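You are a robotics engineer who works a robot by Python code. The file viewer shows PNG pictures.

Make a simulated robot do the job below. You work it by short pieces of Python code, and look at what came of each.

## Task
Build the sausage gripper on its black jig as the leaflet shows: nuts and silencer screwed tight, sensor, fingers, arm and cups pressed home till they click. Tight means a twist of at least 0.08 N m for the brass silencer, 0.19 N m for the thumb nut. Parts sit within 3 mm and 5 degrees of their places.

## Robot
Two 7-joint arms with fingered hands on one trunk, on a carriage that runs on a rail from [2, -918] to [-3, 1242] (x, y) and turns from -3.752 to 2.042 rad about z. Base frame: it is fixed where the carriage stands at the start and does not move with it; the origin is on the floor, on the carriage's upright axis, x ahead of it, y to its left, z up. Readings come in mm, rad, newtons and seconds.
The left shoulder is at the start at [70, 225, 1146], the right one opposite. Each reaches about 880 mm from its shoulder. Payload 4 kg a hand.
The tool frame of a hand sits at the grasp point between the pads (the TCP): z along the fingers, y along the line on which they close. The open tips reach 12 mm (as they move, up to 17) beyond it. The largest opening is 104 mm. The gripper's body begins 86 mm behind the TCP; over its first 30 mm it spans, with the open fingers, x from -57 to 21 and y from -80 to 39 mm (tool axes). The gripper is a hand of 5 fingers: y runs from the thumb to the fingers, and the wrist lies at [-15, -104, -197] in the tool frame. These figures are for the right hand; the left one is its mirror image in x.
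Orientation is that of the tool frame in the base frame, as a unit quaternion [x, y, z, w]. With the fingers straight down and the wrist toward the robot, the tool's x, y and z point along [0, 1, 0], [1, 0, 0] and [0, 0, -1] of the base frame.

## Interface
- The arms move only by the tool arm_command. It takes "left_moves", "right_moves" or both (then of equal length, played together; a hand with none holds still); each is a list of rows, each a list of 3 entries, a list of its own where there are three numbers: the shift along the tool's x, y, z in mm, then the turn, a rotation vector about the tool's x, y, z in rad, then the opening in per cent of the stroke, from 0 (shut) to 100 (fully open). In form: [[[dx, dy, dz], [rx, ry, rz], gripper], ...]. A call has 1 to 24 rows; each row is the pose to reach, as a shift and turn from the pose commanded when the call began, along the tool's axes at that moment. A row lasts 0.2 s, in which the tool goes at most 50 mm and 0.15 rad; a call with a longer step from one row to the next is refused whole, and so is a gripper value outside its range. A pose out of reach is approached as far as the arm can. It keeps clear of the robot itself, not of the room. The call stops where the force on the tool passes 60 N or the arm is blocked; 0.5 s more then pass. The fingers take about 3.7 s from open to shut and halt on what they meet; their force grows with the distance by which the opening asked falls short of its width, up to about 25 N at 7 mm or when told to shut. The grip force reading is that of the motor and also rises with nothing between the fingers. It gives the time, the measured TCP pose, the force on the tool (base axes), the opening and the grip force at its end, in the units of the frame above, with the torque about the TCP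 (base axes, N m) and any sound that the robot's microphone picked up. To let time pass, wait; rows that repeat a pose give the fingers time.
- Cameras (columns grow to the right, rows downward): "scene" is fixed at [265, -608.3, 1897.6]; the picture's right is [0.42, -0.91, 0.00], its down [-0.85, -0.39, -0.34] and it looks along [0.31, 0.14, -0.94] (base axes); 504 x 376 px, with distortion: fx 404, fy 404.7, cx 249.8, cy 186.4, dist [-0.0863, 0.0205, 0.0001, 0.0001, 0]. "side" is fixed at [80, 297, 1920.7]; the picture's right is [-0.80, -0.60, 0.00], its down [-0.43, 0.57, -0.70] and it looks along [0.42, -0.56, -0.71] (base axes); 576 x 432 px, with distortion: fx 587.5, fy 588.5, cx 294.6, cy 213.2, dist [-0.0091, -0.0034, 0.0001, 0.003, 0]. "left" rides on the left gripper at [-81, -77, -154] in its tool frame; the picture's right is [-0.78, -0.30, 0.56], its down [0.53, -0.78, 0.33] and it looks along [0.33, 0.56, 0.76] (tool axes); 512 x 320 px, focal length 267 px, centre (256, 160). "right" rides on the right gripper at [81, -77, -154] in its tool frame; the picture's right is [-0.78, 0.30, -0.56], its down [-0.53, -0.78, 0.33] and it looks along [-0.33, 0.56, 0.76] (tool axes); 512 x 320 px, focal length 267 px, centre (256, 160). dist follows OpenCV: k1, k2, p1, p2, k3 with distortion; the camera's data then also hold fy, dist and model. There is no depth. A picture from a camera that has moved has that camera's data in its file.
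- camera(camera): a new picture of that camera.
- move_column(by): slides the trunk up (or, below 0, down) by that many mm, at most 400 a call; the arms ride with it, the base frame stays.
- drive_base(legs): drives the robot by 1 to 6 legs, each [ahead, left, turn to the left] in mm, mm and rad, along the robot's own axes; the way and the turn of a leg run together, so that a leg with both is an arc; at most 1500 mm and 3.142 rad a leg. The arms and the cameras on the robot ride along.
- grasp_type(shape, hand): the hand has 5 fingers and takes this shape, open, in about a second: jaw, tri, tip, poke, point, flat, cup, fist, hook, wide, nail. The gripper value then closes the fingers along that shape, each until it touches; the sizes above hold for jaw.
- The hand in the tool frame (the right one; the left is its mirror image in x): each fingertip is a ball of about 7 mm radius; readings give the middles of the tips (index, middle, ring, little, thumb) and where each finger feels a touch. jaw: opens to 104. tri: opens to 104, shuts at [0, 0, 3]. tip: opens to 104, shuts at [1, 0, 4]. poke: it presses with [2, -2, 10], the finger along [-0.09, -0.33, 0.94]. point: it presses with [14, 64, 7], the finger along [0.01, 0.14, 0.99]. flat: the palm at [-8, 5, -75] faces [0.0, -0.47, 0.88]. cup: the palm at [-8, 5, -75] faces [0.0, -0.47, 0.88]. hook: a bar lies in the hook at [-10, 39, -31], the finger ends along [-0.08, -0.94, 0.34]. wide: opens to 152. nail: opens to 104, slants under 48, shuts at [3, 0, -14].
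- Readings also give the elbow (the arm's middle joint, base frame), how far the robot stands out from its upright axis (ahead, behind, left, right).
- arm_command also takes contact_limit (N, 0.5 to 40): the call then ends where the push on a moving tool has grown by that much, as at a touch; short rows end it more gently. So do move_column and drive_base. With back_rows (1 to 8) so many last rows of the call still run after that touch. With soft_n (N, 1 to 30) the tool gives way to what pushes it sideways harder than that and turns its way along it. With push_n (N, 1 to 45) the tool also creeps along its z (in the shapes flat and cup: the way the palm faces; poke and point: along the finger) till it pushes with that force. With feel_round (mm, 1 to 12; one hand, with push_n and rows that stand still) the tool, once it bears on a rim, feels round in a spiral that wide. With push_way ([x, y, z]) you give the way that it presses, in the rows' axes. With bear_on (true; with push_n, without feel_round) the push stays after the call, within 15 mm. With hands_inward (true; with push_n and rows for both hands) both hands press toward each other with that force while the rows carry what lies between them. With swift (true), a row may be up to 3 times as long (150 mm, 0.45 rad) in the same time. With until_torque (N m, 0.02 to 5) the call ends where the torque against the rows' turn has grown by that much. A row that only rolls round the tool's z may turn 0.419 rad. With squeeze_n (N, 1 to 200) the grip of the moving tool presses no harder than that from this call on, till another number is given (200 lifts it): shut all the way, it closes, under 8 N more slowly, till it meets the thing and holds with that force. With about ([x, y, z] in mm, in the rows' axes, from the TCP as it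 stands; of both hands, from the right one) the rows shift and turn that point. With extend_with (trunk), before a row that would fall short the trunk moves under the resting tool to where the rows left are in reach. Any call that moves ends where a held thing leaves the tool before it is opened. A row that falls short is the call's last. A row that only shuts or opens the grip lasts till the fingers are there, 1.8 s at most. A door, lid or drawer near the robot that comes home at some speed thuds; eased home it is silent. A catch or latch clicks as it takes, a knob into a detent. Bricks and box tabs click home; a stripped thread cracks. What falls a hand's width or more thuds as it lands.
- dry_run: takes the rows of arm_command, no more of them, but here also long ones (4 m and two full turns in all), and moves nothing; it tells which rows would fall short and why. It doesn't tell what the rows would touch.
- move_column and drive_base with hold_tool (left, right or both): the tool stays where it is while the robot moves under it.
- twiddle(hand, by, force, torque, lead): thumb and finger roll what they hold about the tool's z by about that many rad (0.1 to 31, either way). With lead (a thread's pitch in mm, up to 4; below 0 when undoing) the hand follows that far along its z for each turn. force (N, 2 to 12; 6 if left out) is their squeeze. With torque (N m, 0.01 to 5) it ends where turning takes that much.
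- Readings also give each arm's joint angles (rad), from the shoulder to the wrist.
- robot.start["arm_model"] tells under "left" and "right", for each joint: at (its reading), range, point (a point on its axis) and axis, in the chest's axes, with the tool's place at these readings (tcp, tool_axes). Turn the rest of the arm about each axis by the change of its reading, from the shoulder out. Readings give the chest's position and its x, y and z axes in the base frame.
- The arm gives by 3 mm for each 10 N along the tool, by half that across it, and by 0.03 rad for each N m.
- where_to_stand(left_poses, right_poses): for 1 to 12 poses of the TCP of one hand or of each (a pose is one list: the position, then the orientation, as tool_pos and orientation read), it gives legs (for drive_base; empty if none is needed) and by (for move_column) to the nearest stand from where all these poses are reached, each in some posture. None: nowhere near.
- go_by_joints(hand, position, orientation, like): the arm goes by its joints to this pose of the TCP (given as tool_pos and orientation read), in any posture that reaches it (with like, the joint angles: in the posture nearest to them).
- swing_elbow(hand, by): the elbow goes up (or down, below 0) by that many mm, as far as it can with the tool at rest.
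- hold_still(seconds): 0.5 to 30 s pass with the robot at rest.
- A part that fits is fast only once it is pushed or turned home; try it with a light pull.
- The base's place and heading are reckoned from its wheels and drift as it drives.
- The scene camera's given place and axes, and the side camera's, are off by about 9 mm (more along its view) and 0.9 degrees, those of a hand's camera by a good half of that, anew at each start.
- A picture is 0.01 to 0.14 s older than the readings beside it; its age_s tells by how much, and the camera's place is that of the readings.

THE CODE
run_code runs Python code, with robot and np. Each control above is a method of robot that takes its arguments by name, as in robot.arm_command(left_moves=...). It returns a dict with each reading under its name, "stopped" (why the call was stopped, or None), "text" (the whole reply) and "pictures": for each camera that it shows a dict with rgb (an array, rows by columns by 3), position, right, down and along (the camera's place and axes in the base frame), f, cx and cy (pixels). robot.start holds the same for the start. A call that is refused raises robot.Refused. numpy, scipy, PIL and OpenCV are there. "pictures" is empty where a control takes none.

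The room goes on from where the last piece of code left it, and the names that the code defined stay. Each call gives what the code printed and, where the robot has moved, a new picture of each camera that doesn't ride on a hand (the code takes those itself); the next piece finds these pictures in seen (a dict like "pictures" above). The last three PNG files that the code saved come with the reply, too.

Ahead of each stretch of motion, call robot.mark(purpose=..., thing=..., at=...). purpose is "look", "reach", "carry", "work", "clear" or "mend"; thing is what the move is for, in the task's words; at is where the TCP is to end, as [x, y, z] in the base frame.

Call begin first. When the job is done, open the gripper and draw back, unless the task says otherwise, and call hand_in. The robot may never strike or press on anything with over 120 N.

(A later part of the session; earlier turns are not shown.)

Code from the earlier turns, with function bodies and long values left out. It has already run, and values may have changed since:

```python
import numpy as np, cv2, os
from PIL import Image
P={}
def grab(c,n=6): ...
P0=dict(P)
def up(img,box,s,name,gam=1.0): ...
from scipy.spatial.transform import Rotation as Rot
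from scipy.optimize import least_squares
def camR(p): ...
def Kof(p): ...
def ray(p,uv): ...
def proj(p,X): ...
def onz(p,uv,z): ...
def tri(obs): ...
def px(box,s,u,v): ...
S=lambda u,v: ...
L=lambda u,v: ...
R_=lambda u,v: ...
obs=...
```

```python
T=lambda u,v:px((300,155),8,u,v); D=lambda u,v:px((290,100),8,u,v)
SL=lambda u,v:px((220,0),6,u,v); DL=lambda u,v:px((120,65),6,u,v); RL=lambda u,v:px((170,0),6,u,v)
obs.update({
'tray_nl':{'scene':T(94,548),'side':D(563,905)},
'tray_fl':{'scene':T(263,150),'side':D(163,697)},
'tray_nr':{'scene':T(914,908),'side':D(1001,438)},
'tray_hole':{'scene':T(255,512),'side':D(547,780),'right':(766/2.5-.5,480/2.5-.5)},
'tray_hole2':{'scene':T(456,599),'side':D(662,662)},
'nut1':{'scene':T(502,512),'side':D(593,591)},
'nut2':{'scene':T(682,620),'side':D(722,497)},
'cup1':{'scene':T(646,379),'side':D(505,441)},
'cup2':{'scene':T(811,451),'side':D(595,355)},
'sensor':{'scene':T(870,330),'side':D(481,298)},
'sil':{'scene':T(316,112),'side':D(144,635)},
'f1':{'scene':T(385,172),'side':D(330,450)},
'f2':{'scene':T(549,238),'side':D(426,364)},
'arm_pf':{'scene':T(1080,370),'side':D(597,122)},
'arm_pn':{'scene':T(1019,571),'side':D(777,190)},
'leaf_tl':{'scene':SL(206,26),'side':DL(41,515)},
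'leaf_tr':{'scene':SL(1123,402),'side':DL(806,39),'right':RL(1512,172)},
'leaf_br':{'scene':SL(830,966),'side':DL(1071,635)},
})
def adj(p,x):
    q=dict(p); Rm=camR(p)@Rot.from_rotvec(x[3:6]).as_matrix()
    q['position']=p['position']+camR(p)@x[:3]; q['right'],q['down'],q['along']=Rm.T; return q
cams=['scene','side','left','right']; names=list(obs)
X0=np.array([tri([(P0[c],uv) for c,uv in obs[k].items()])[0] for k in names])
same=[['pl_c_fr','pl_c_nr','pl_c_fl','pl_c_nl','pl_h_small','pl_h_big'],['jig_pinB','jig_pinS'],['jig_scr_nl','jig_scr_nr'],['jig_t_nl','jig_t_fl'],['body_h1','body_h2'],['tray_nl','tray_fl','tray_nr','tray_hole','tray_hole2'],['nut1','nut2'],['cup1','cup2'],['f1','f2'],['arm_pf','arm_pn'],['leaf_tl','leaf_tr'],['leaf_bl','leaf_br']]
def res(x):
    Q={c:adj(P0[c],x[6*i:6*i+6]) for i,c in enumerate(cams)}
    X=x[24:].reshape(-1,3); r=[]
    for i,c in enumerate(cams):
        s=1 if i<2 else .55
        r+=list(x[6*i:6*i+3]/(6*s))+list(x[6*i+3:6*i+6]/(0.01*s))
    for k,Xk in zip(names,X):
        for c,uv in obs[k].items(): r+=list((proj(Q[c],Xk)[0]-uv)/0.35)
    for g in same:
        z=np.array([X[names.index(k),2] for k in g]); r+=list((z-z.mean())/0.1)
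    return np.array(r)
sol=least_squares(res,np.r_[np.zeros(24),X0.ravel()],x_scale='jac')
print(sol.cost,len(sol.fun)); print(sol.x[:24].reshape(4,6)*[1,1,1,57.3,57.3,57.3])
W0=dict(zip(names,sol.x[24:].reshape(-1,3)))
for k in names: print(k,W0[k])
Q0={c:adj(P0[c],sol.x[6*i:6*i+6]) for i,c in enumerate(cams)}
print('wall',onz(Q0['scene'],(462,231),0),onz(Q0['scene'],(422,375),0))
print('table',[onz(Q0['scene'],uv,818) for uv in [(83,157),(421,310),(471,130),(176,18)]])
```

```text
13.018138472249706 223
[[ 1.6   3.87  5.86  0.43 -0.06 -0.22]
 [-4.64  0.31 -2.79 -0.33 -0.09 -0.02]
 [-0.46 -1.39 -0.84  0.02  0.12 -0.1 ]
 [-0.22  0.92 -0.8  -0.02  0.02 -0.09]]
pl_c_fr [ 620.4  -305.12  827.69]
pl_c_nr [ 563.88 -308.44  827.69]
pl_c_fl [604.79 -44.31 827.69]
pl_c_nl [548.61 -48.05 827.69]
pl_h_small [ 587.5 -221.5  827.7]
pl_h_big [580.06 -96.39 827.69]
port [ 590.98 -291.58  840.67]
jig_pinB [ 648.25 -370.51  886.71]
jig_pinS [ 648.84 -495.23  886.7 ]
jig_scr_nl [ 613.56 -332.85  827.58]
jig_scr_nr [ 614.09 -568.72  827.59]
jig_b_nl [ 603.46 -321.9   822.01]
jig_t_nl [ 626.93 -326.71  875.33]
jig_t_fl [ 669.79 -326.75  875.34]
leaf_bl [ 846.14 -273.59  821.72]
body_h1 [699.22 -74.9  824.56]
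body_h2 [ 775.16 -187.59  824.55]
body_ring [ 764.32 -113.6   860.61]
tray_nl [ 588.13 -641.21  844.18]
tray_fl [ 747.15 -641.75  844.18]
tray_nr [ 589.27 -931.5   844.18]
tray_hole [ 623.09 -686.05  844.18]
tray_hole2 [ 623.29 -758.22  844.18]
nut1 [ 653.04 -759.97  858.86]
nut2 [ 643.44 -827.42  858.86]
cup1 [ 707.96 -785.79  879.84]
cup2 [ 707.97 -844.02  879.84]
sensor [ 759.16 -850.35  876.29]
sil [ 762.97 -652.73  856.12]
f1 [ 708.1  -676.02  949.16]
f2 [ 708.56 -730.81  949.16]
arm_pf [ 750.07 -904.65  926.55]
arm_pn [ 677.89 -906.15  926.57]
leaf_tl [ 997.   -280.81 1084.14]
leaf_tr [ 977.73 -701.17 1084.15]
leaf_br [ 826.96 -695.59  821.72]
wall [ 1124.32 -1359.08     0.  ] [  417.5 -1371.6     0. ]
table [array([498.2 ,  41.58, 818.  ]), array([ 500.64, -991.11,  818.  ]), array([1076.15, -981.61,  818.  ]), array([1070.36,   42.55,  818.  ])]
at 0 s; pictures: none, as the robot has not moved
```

```python
AM=robot.start['arm_model']
def fk(hand,q,chest=np.array([0,0,1146.6]),head=0.):
    m=AM[hand]; Rr=np.eye(3); t=np.zeros(3); pts=[]
    for i in range(7):
        a=np.array(m['axis'][i]); a=a/np.linalg.norm(a); p=np.array(m['point'][i])
        pts.append(Rr@p+t)
        Ri=Rot.from_rotvec(a*(q[i]-m['at'][i])).as_matrix()
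        t=t+Rr@(p-Ri@p); Rr=Rr@Ri
    H=Rot.from_euler('z',head).as_matrix()
    A=np.array(m['tool_axes']).T
    return H@(Rr@np.array(m['tcp'])+t)+chest, H@Rr@A, np.array(pts)@H.T+chest
R0=np.array([[0,1,0],[1,0,0],[0,0,-1.]]).T
def Ryaw(deg): return Rot.from_euler('z',deg,degrees=True).as_matrix()@R0
def quat(Rm): return Rot.from_matrix(Rm).as_quat().tolist()
def ik(hand,pos,Rm,q0,chest,head=0.,w=1.0):
    rg=np.array(AM[hand]['range'])
    def f(q):
        p,A,_=fk(hand,q,chest,head)
        return np.r_[p-pos,200*Rot.from_matrix(A@Rm.T).as_rotvec(),w*(q-q0)]
    s=least_squares(f,np.clip(q0,rg[:,0]+.03,rg[:,1]-.03),bounds=(rg[:,0]+.02,rg[:,1]-.02))
    return s.x,np.linalg.norm(s.fun[:6])
for by in (-450,-490):
    ch=np.array([0,by,1100.]); print('base',by)
    q=np.array(AM['left']['at'])
    for nm,p,y in [('st',(514,-87,1177),0),('plate',(584,-176,828),3),('jig',(648,-450,883),0),('body',(737,-131,850),-56),('mid',(660,-260,980),15),('bodyp',(648,-410,915),90)]:
        q,e=ik('left',np.array(p,float),Ryaw(y),q,ch); print(nm,q,round(e,1),fk('left',q,ch)[2][3])
    q=np.array(AM['right']['at'])
    for nm,p,y in [('nut',(653,-760,855),0),('stud',(648,-342,900),0),('sens',(759,-850,870),0),('sil',(763,-653,850),0),('f-90',(708,-731,930),-90),('mid',(660,-560,1050),0),('f+90',(648,-400,1020),90),('arm',(714,-905,915),0),('arm90',(714,-905,915),90)]:
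        q,e=ik('right',np.array(p,float),Ryaw(y),q,ch); print(nm,q,round(e,1),fk('right',q,ch)[2][3])
```

```text
base -450
st [ 1.92  1.13 -1.14  1.71  1.47 -1.75  0.55] 0.0 [ 218.6    74.91 1162.71]
plate [ 1.26  1.04 -1.41  1.89  0.85 -1.14  1.03] 0.0 [ 251.13   58.23 1045.85]
jig [ 1.43  0.28 -1.43  1.46  0.83 -1.4   1.19] 0.0 [ 399.25 -149.61 1056.78]
body [ 1.33  0.47 -0.84  0.47  1.5  -1.34 -1.13] 0.1 [ 374.25  -84.93 1038.59]
mid [ 1.16  0.42 -0.68  1.58  0.52 -1.84  0.81] 0.0 [365.   -96.49 988.54]
bodyp [ 1.65 -0.14 -1.73  0.71  1.3  -1.99  2.32] 0.0 [ 403.11 -291.27 1124.56]
nut [ 1.06  0.89 -0.96  1.59  0.9  -1.22  0.6 ] 0.0 [ 272.63 -929.13  998.38]
stud [ 1.32 -0.07 -1.19  1.18  0.59 -1.54  1.08] 0.0 [ 399.15 -633.5  1023.13]
sens [ 1.23  0.66 -0.87  0.87  1.   -1.11  0.08] 0.0 [ 337.48 -870.03 1020.08]
sil [ 1.2   0.42 -0.97  1.05  0.75 -1.19  0.51] 0.0 [ 370.08 -798.31  996.46]
f-90 [ 1.48  0.28 -1.2   0.78  0.63 -1.99  1.84] 0.0 [ 401.38 -749.9  1076.66]
mid [ 1.54  0.44 -1.07  1.47  0.95 -1.65  0.85] 0.0 [ 385.32 -803.62 1100.49]
f+90 [ 1.5  -0.02 -0.8   0.76  1.44 -1.61 -0.85] 0.0 [ 409.85 -655.37 1090.87]
arm [ 1.15  0.78 -0.63  1.04  0.95 -1.28  0.  ] 0.0 [ 305.28 -905.08 1012.39]
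arm90 [ 1.55  0.51 -0.6   0.12  1.21 -1.7  -1.92] 52.5 [ 372.82 -830.51 1109.29]
base -490
st [ 1.92  1.18 -1.14  1.65  1.47 -1.73  0.43] 0.0 [ 203.15   43.08 1157.59]
plate [ 1.27  1.12 -1.42  1.86  0.9  -1.06  0.94] 0.0 [ 229.04   32.47 1053.29]
jig [ 1.44  0.39 -1.44  1.53  0.85 -1.37  1.17] 0.0 [ 389.55 -154.51 1059.5 ]
body [ 1.44  0.4  -0.83  0.13  1.5  -1.36 -1.36] 1.9 [ 387.85 -146.17 1071.53]
mid [ 1.74  0.01 -1.22  0.05  1.05 -1.56  0.28] 113.7 [ 404.18 -280.9  1163.47]
bodyp [ 1.66 -0.   -1.73  0.87  1.3  -1.99  2.34] 0.0 [ 408.68 -285.99 1128.55]
nut [-1.    2.55  0.49  1.62  1.34 -0.47  1.2 ] 0.0 [ 320.29 -898.01 1240.82]
stud [-1.13  2.55  1.07  1.94  0.97 -0.6   1.7 ] 207.3 [ 337.66 -891.33 1215.07]
sens [-1.13  2.55  0.51  1.14  2.06 -0.4   0.36] 23.0 [ 337.04 -897.75 1206.13]
sil [-1.13  2.55  0.75  1.51  1.21 -0.45  1.26] 88.1 [ 337.79 -894.63 1209.5 ]
f-90 [-1.13  2.55  1.01  1.44  1.47 -1.44  2.3 ] 87.9 [ 337.79 -891.87 1213.9 ]
mid [-1.13  2.55  1.36  1.64  1.34 -1.11  1.13] 44.1 [ 336.4  -889.67 1220.39]
f+90 [-1.13  2.55  1.21  1.65  2.36 -0.53 -0.8 ] 135.6 [ 337.16 -890.34 1217.7 ]
arm [-1.02  2.46  0.46  1.14  2.26 -0.52  0.1 ] 0.0 [ 309.69 -921.7  1225.67]
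arm90 [-1.13  2.47  0.58  0.84  2.84 -1.19 -1.8 ] 73.1 [ 324.77 -917.05 1201.2 ]
at 0 s; pictures: none, as the robot has not moved
```

```python
ST=dict(robot.start)
def upd(r):
    for k,v in r.items():
        if k not in('pictures',): ST[k]=v
    return r
robot.mark(purpose='reach',thing='plate',at=[584,-176,830])
r=upd(robot.drive_base(legs=[[0,-450,0]],hold_tool='left'))
print(r['text'])
for c in ['left','right']:
    P[c]=grab(c,6)
up(P['left']['rgb'],(0,0,512,320),2.5,'b.png')
up(P['right']['rgb'],(0,0,512,320),2.5,'c.png')
print(robot.camera(camera='left')['text'])
```

```text
time: 9.4
left_tool_pos: [511.6, -81.1, 1176.4]
left_orientation: [0.704, 0.71, -0.001, 0.0]
left_force: [0.1, 0.5, 0.3]
left_moment: [0.0, 0.02, 0.01]
left_opening: 103.8
left_grip_force: 0.1
left_shape: jaw
left_fingertips: [[-6.4, 58.1, 3.2], [11.3, 58.9, 4.2], [27.8, 60.6, 0.8], [42.1, 56.9, -20.0], [0.0, -58.6, 1.8]]
left_joint angles: [1.782, 1.206, -1.101, 1.829, 1.44, -1.669, 0.583]
left_elbow: [202.7, 90.5, 1183.4]
right_tool_pos: [416.5, -913.9, 1073.0]
right_orientation: [0.706, 0.708, 0.0, 0.001]
right_force: [0.4, -0.2, -0.3]
right_moment: [0.01, 0.0, -0.04]
right_opening: 103.7
right_grip_force: 0.0
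right_shape: jaw
right_fingertips: [[6.1, 58.1, 3.6], [-11.5, 59.9, 3.7], [-28.5, 58.9, -0.6], [-43.3, 57.0, -18.6], [-0.4, -58.4, 1.7]]
right_joint angles: [0.574, 2.129, -0.538, 2.065, 1.892, -0.813, 0.227]
right_elbow: [-2.4, -967.1, 1299.7]
trunk travel left (down, up): [-642.0, 298.0]
robot x, y, heading: [-3.0, -446.4, 0.005]
stands out: [588.0, 228.0, 1909.0, 692.0]
chest position: [1.1, -446.8, 1146.5]
chest axes: [[1.0, 0.0044, 0.0], [-0.0044, 1.0, -0.0003], [0.0, 0.0003, 1.0]]
taken
at 9 s; pictures: scene, side, b.png, c.png
```

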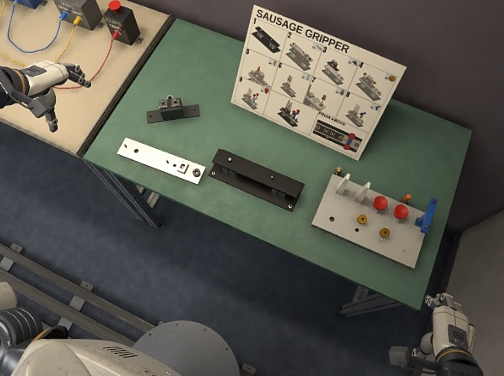

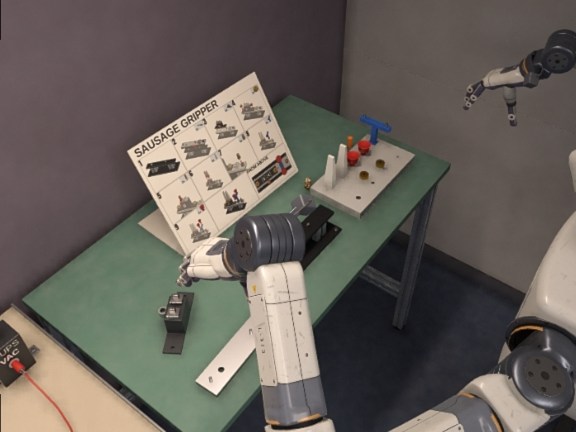

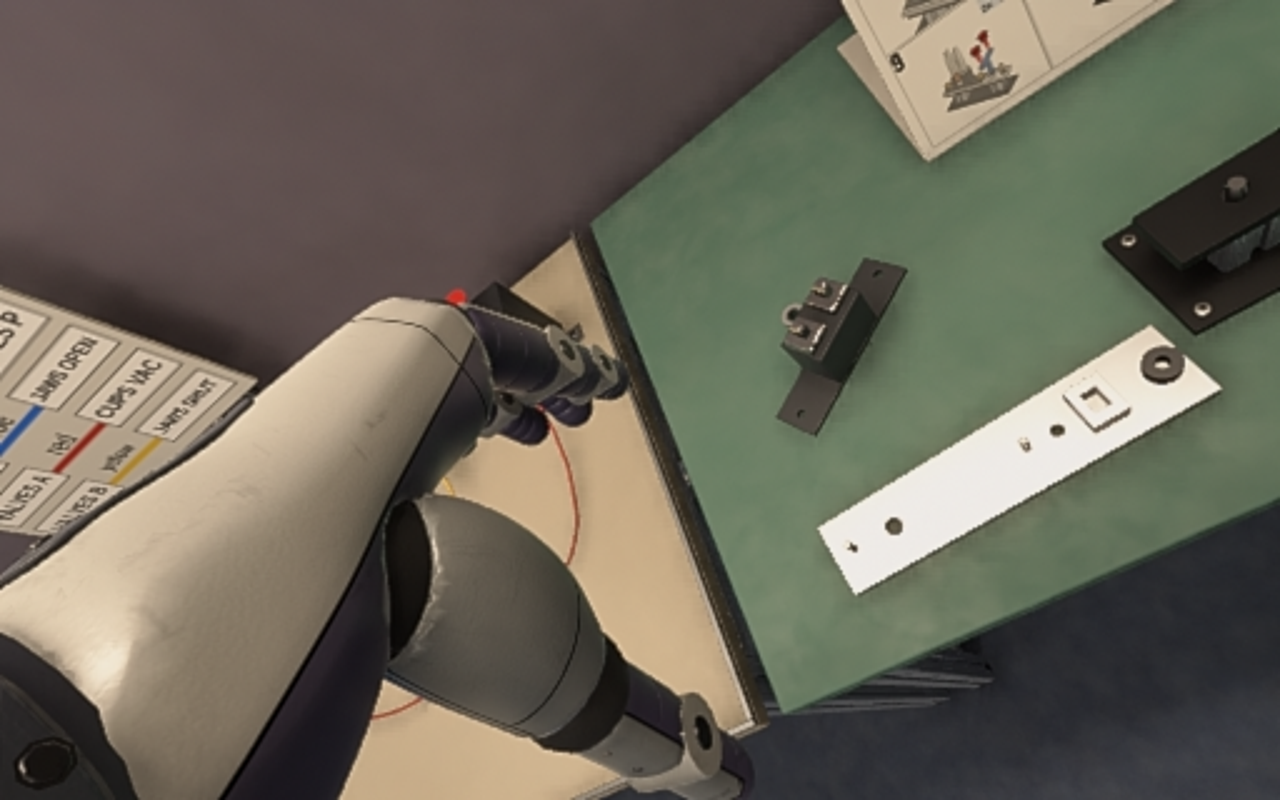

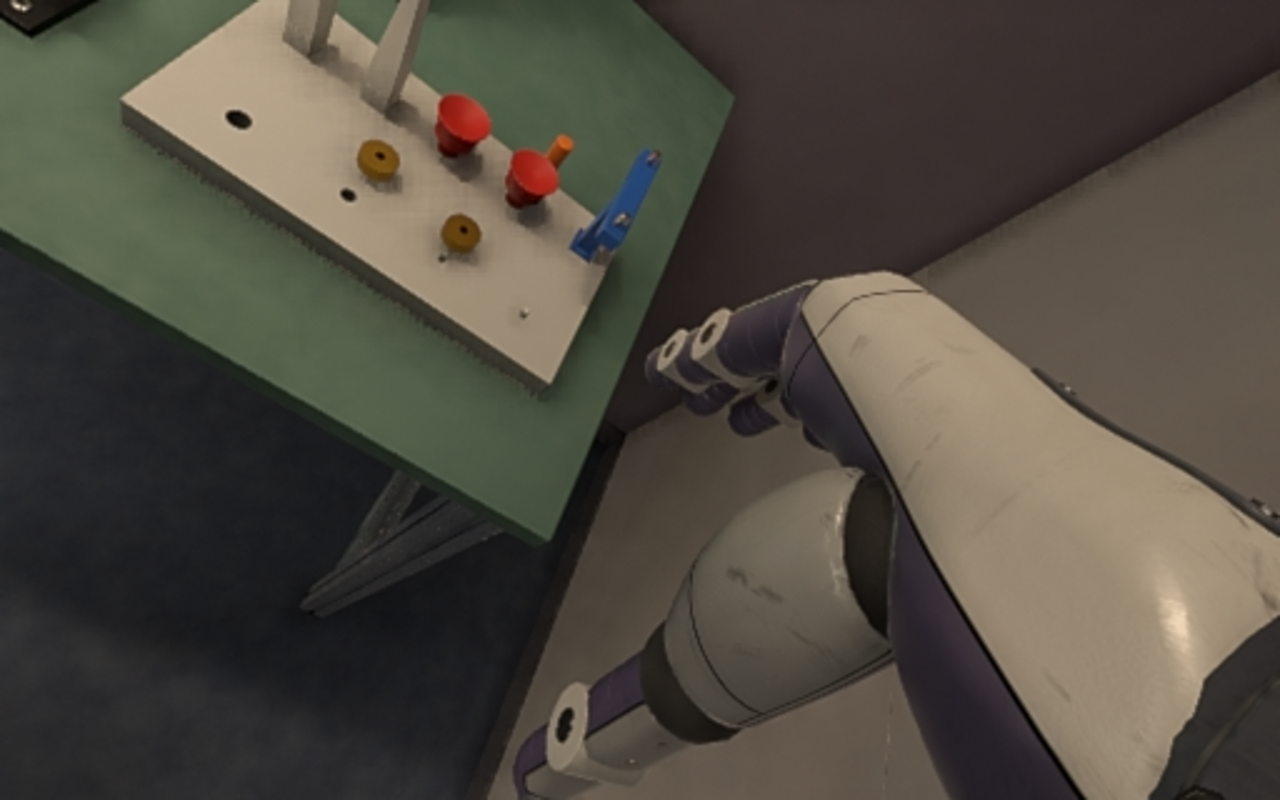

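```python
from scipy.spatial.transform import Slerp
from scipy.interpolate import PchipInterpolator
V={}
def pose(h): return np.array(ST[h+'_tool_pos'],float),Rot.from_quat(ST[h+'_orientation']).as_matrix()
def snap(c,name,n=6,save=None,s=2.5,gam=0.8):
    p=grab(c,n); p['cam']=c
    if c in('left','right'):
        p['tcp'],p['Rt']=pose(c); p['q']=np.array(ST[c+'_joint angles']); p['tips']=np.array(ST[c+'_fingertips']); p['chest']=np.array(ST['chest position']); p['open']=ST[c+'_opening']
    V[name]=p
    if save: up(p['rgb'],(0,0,p['rgb'].shape[1],p['rgb'].shape[0]),s,save,gam)
    return p
snap('left','L1');snap('right','R1');snap('scene','S1');snap('side','D1')
CMD={h:pose(h) for h in('left','right')}; GR={'left':100.,'right':100.}
def brief(r,h):
    keep=[l for l in r['text'].split('\n') if not l.startswith(('right_' if h=='left' else 'left_','trunk travel','robot x','stands out','chest axes'))]
    print('\n'.join(keep))
def mkrows(h,wps,grip=None,v=40.,w=0.12,ease=True,start=None):
    p0,Rs=start if start is not None else CMD[h]
    Ps=[p0]+[np.array(a,float) for a,b in wps]; Rl=[Rs]
    for a,b in wps: Rl.append(Rl[-1] if b is None else b)
    d=[max(np.linalg.norm(Ps[i+1]-Ps[i])/v,Rot.from_matrix(Rl[i].T@Rl[i+1]).magnitude()/w,1e-3) for i in range(len(wps))]
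    t=np.r_[0,np.cumsum(d)]; pi=PchipInterpolator(t,np.array(Ps)); sl=Slerp(t,Rot.from_matrix(Rl))
    g=GR[h] if grip is None else grip
    n=max(1,int(np.ceil(t[-1])))
    while True:
        u=np.arange(1,n+1)/n
        if ease and n>2: u=0.6*u+0.4*(3*u**2-2*u**3)
        tt=np.clip(u*t[-1],0,t[-1]); pp=pi(tt); rr=sl(tt)
        rows=[[(Rs.T@(pp[i]-p0)).tolist(),Rot.from_matrix(Rs.T@rr[i].as_matrix()).as_rotvec().tolist(),float(g)] for i in range(n)]
        a=np.array([[0,0,0]]+[x[0] for x in rows]); b=Rot.from_rotvec([[0,0,0]]+[x[1] for x in rows])
        if np.linalg.norm(np.diff(a,axis=0),axis=1).max()<49 and (b[:-1].inv()*b[1:]).magnitude().max()<0.147: break
        n+=1
    return rows,(Ps[-1],Rl[-1]),g
def go(h,wps,grip=None,v=40.,w=0.12,ease=True,hold=0,quiet=False,dry=False,**kw):
    rows,end,g=mkrows(h,wps,grip,v,w,ease)
    rows+= [rows[-1]]*hold
    if dry:
        print(len(rows),robot.dry_run(**{h+'_moves':rows})['text']); return
    assert len(rows)<=24,len(rows)
    r=upd(robot.arm_command(**{h+'_moves':rows},**kw)); GR[h]=g
    p,Rm=pose(h)
    e=p-end[0]; ea=Rot.from_matrix(Rm@end[1].T).as_rotvec()
    if r['stopped'] or any(k in kw for k in('push_n','soft_n')) or np.linalg.norm(e)>6: CMD[h]=(p,Rm)
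    else: CMD[h]=end
    if not quiet: brief(r,h)
    print('stopped:',r['stopped'],'| err',e,np.degrees(ea))
    return r
robot.mark(purpose='reach',thing='plate',at=[584,-176,830])
r=upd(robot.grasp_type(shape='tri',hand='left')); brief(r,'left')
go('left',[((560,-135,965),Ryaw(3.4))],grip=80)
snap('left','L2',save='a.png')
```

```text
time: 10.3
left_tool_pos: [511.4, -81.5, 1176.5]
left_orientation: [0.704, 0.71, 0.0, 0.0]
left_force: [-0.4, 0.1, 0.2]
left_moment: [-0.01, 0.03, 0.0]
left_opening: 102.3
left_grip_force: 0.1
left_shape: tri
left_fingertips: [[-7.7, 58.2, 3.8], [8.8, 58.5, 4.2], [24.8, -8.5, -49.7], [36.6, -8.2, -54.6], [0.0, -58.6, 1.8]]
left_joint angles: [1.782, 1.206, -1.101, 1.831, 1.44, -1.669, 0.585]
left_elbow: [202.7, 90.5, 1183.4]
chest position: [1.1, -447.2, 1146.5]
time: 12.0
left_tool_pos: [560.7, -136.7, 962.8]
left_orientation: [0.688, 0.726, 0.003, -0.002]
left_force: [-0.9, 0.1, 0.3]
left_moment: [0.0, 0.0, 0.04]
left_opening: 82.4
left_grip_force: 0.1
left_shape: tri
left_fingertips: [[-7.9, 48.8, 3.7], [8.7, 48.7, 4.2], [25.2, -7.2, -55.1], [35.6, -8.2, -61.6], [0.9, -49.9, 3.4]]
left_joint angles: [1.393, 1.169, -1.316, 1.977, 1.044, -1.26, 0.897]
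left_elbow: [216.7, 84.5, 1125.6]
left joints allow a turn about the tool's z of: [3.491, -2.443]
chest position: [1.4, -447.1, 1146.5]
stopped: None | err [ 0.7 -1.7 -2.2] [ 0.41 -0.07 -0.32]
at 12 s; pictures: scene, side, a.png
```

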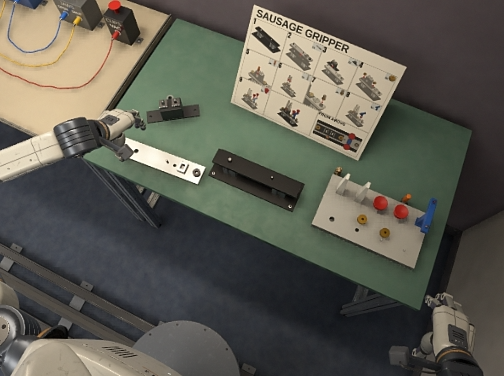

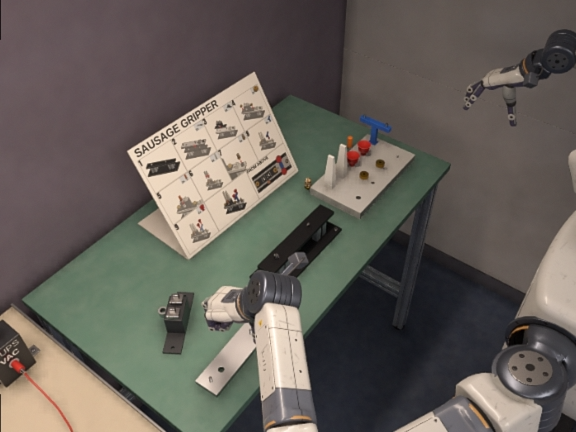

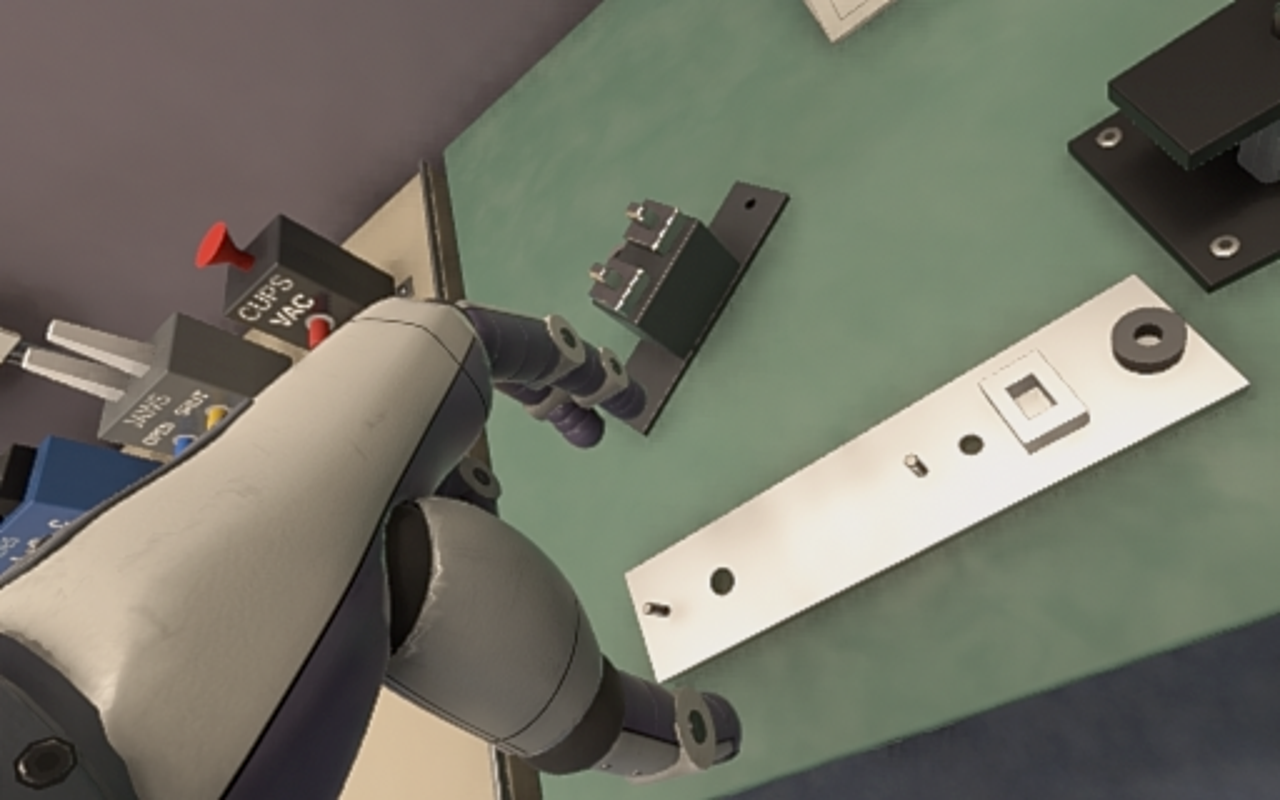

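```python
r=robot.camera(camera='left'); print(r.keys())
for n in ['L1','L2','R1']:
    p=V[n]; print(n,p['Rt'].T@(p['position']-p['tcp']), (p['Rt'].T@camR(p)).T.ravel().round(4).tolist())
for c in ['left','right']:
    p=P0[c]; Rt=Rot.from_quat(robot.start[c+'_orientation']).as_matrix(); print(c,Rt.T@(p['position']-robot.start[c+'_tool_pos']),(Rt.T@camR(p)).T.ravel().round(4).tolist())
for i in range(4): print(robot.camera(camera='left')['pictures']['left']['position'])
def crop(name,box,s,fn,gam=0.75,marks=None,lines=None):
    p=V[name] if isinstance(name,str) else name
    img=np.clip(255*(p['fl']/255.)**gam,0,255).astype(np.uint8)
    x0,y0,x1,y1=box
    im=np.array(Image.fromarray(img).crop(box).resize((int((x1-x0)*s),int((y1-y0)*s)),Image.BICUBIC))
    f=lambda uv:np.round(((np.array(uv)+0.5-[x0,y0])*s-0.5)*16).astype(np.int32)
    if marks is not None:
        for uv in marks: cv2.circle(im,tuple(int(a) for a in f(uv)),40,(0,255,255),-1,cv2.LINE_AA,4)
    if lines is not None:
        cols=[(0,255,255),(255,0,255),(0,255,0),(255,255,0)]
        for l in lines:
            col=0
            if isinstance(l,tuple): l,col=l
            cv2.polylines(im,[f(l)],False,cols[col],1,cv2.LINE_AA,4)
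    if fn: Image.fromarray(im).save(fn)
    return im
crop('L2',(345,0,512,200),6,'a.png')
crop('L2',(220,60,340,290),5,'b.png')
```

```text
dict_keys(['stopped', 'text', 'taken', 'pictures'])
L1 [ -82.06  -77.72 -153.67] [-0.7756, -0.2982, 0.5563, 0.5368, -0.7753, 0.3328, 0.332, 0.5568, 0.7614]
L2 [ -81.09  -76.98 -153.9 ] [-0.7771, -0.2951, 0.556, 0.5335, -0.7775, 0.3329, 0.334, 0.5553, 0.7616]
R1 [  81.    -76.65 -153.62] [-0.7765, 0.2977, -0.5554, -0.5357, -0.776, 0.333, -0.3319, 0.5561, 0.762]
left [ -81.16  -78.45 -154.6 ] [-0.777, -0.296, 0.5555, 0.5348, -0.776, 0.3345, 0.3321, 0.557, 0.7613]
right [  81.81  -74.88 -154.6 ] [-0.7765, 0.2944, -0.5572, -0.5338, -0.7772, 0.3332, -0.335, 0.5561, 0.7606]
[ 488.  -222.9 1116. ]
[ 488.  -222.9 1116. ]
[ 488.  -222.9 1116. ]
[ 488.  -222.9 1116. ]
at 12 s; pictures: a.png, b.png
```

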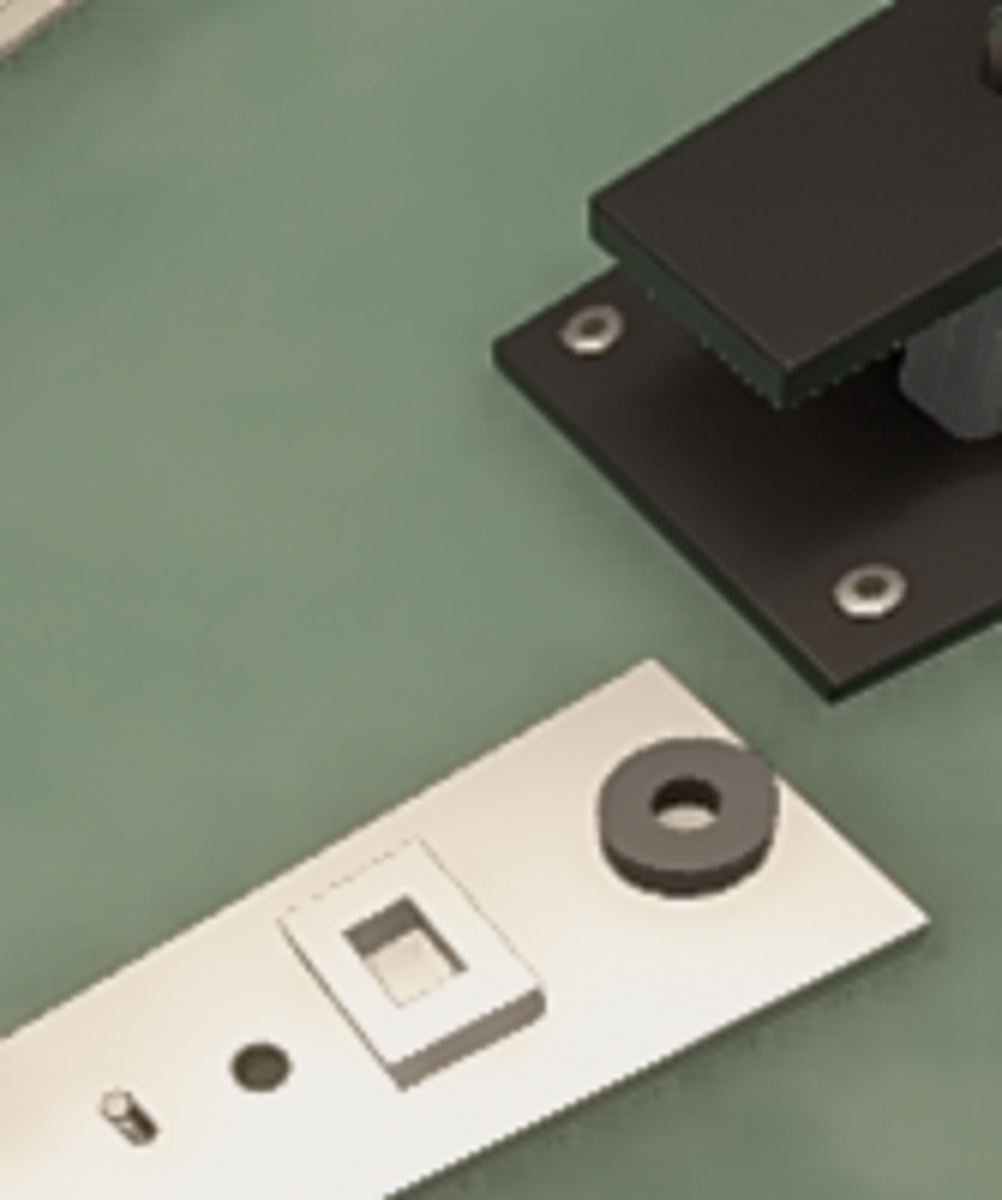

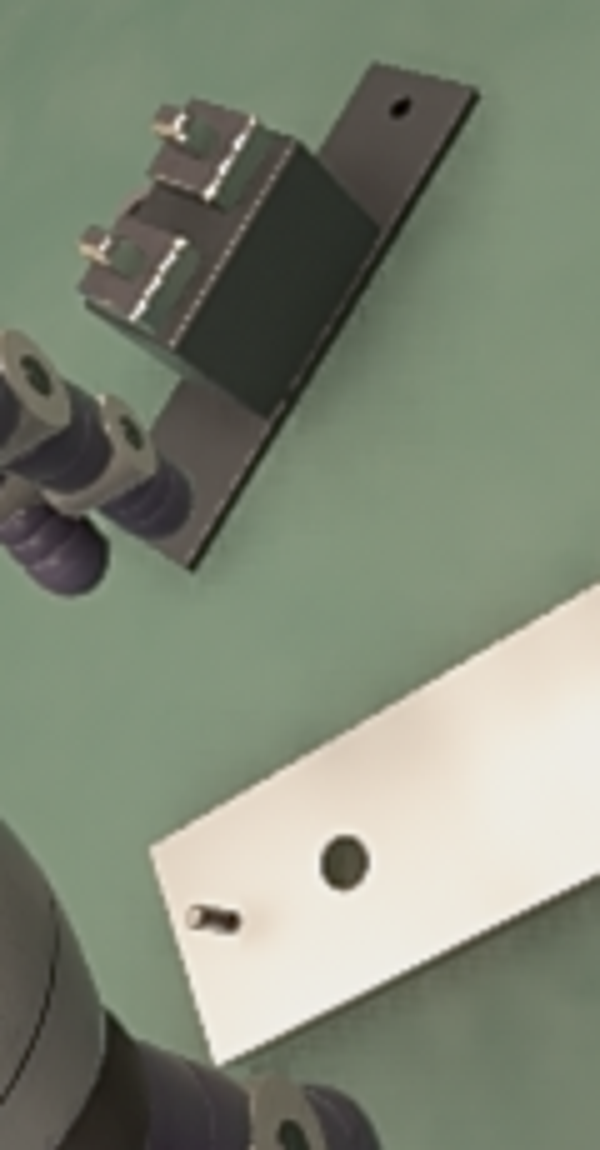

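```python
go('left',[((583,-183,868),Ryaw(3.6))],grip=74)
snap('left','L3',save='a.png')
p=V['L3']; print(p['Rt'].T@(p['position']-p['tcp']))
```

```text
time: 13.0
left_tool_pos: [584.2, -182.0, 862.6]
left_orientation: [0.686, 0.728, 0.002, -0.002]
left_force: [0.4, 0.0, 0.6]
left_moment: [0.01, -0.01, -0.01]
left_opening: 73.8
left_grip_force: 0.0
left_shape: tri
left_fingertips: [[-8.7, 45.2, 4.5], [8.1, 45.5, 4.8], [25.2, -7.2, -55.1], [35.6, -8.2, -61.6], [0.5, -46.0, 2.8]]
left_joint angles: [1.25, 1.007, -1.428, 1.883, 0.81, -1.145, 1.068]
left_elbow: [257.0, 58.1, 1084.3]
left joints allow a turn about the tool's z of: [3.491, -2.269]
chest position: [1.2, -447.2, 1146.5]
stopped: None | err [ 1.2  1.  -5.4] [ 0.32  0.01 -0.2 ]
[ -81.13  -76.48 -154.77]
at 13 s; pictures: scene, side, a.png
```

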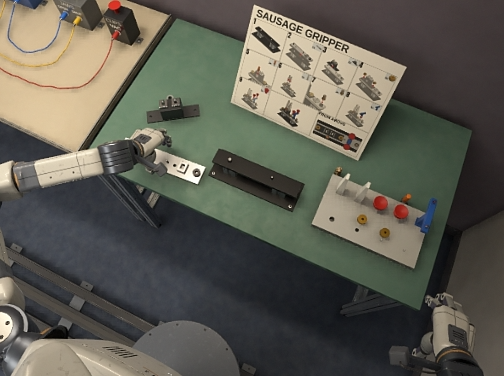

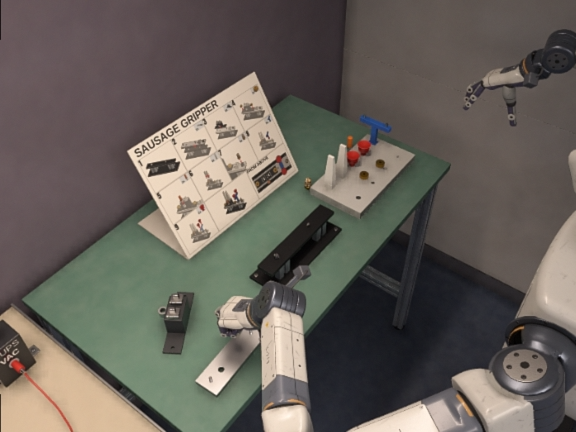

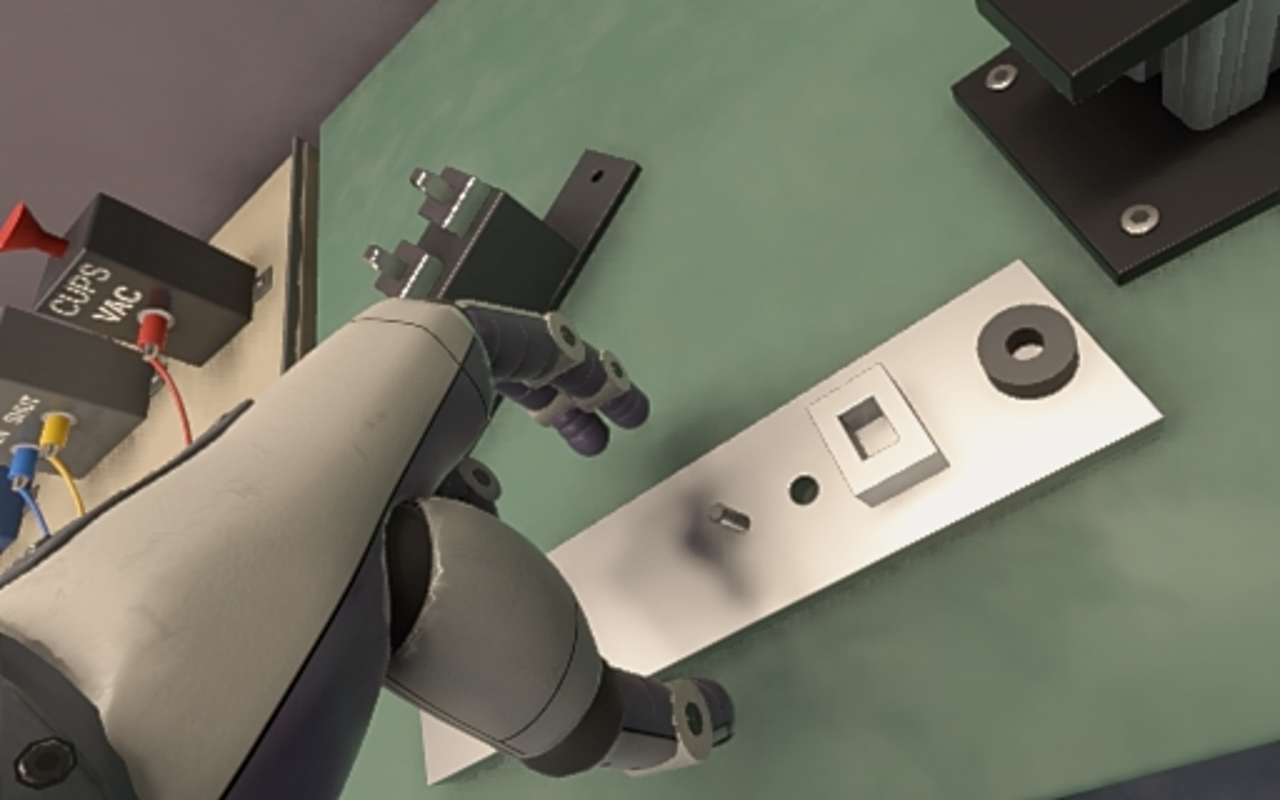

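```python
crop('L3',(270,0,512,220),5,'a.png')
crop('L3',(135,50,275,190),7,'b.png',0.6)
crop('R1',(0,0,280,170),5,'c.png')
```

```text
at 13 s; pictures: a.png, b.png, c.png
```

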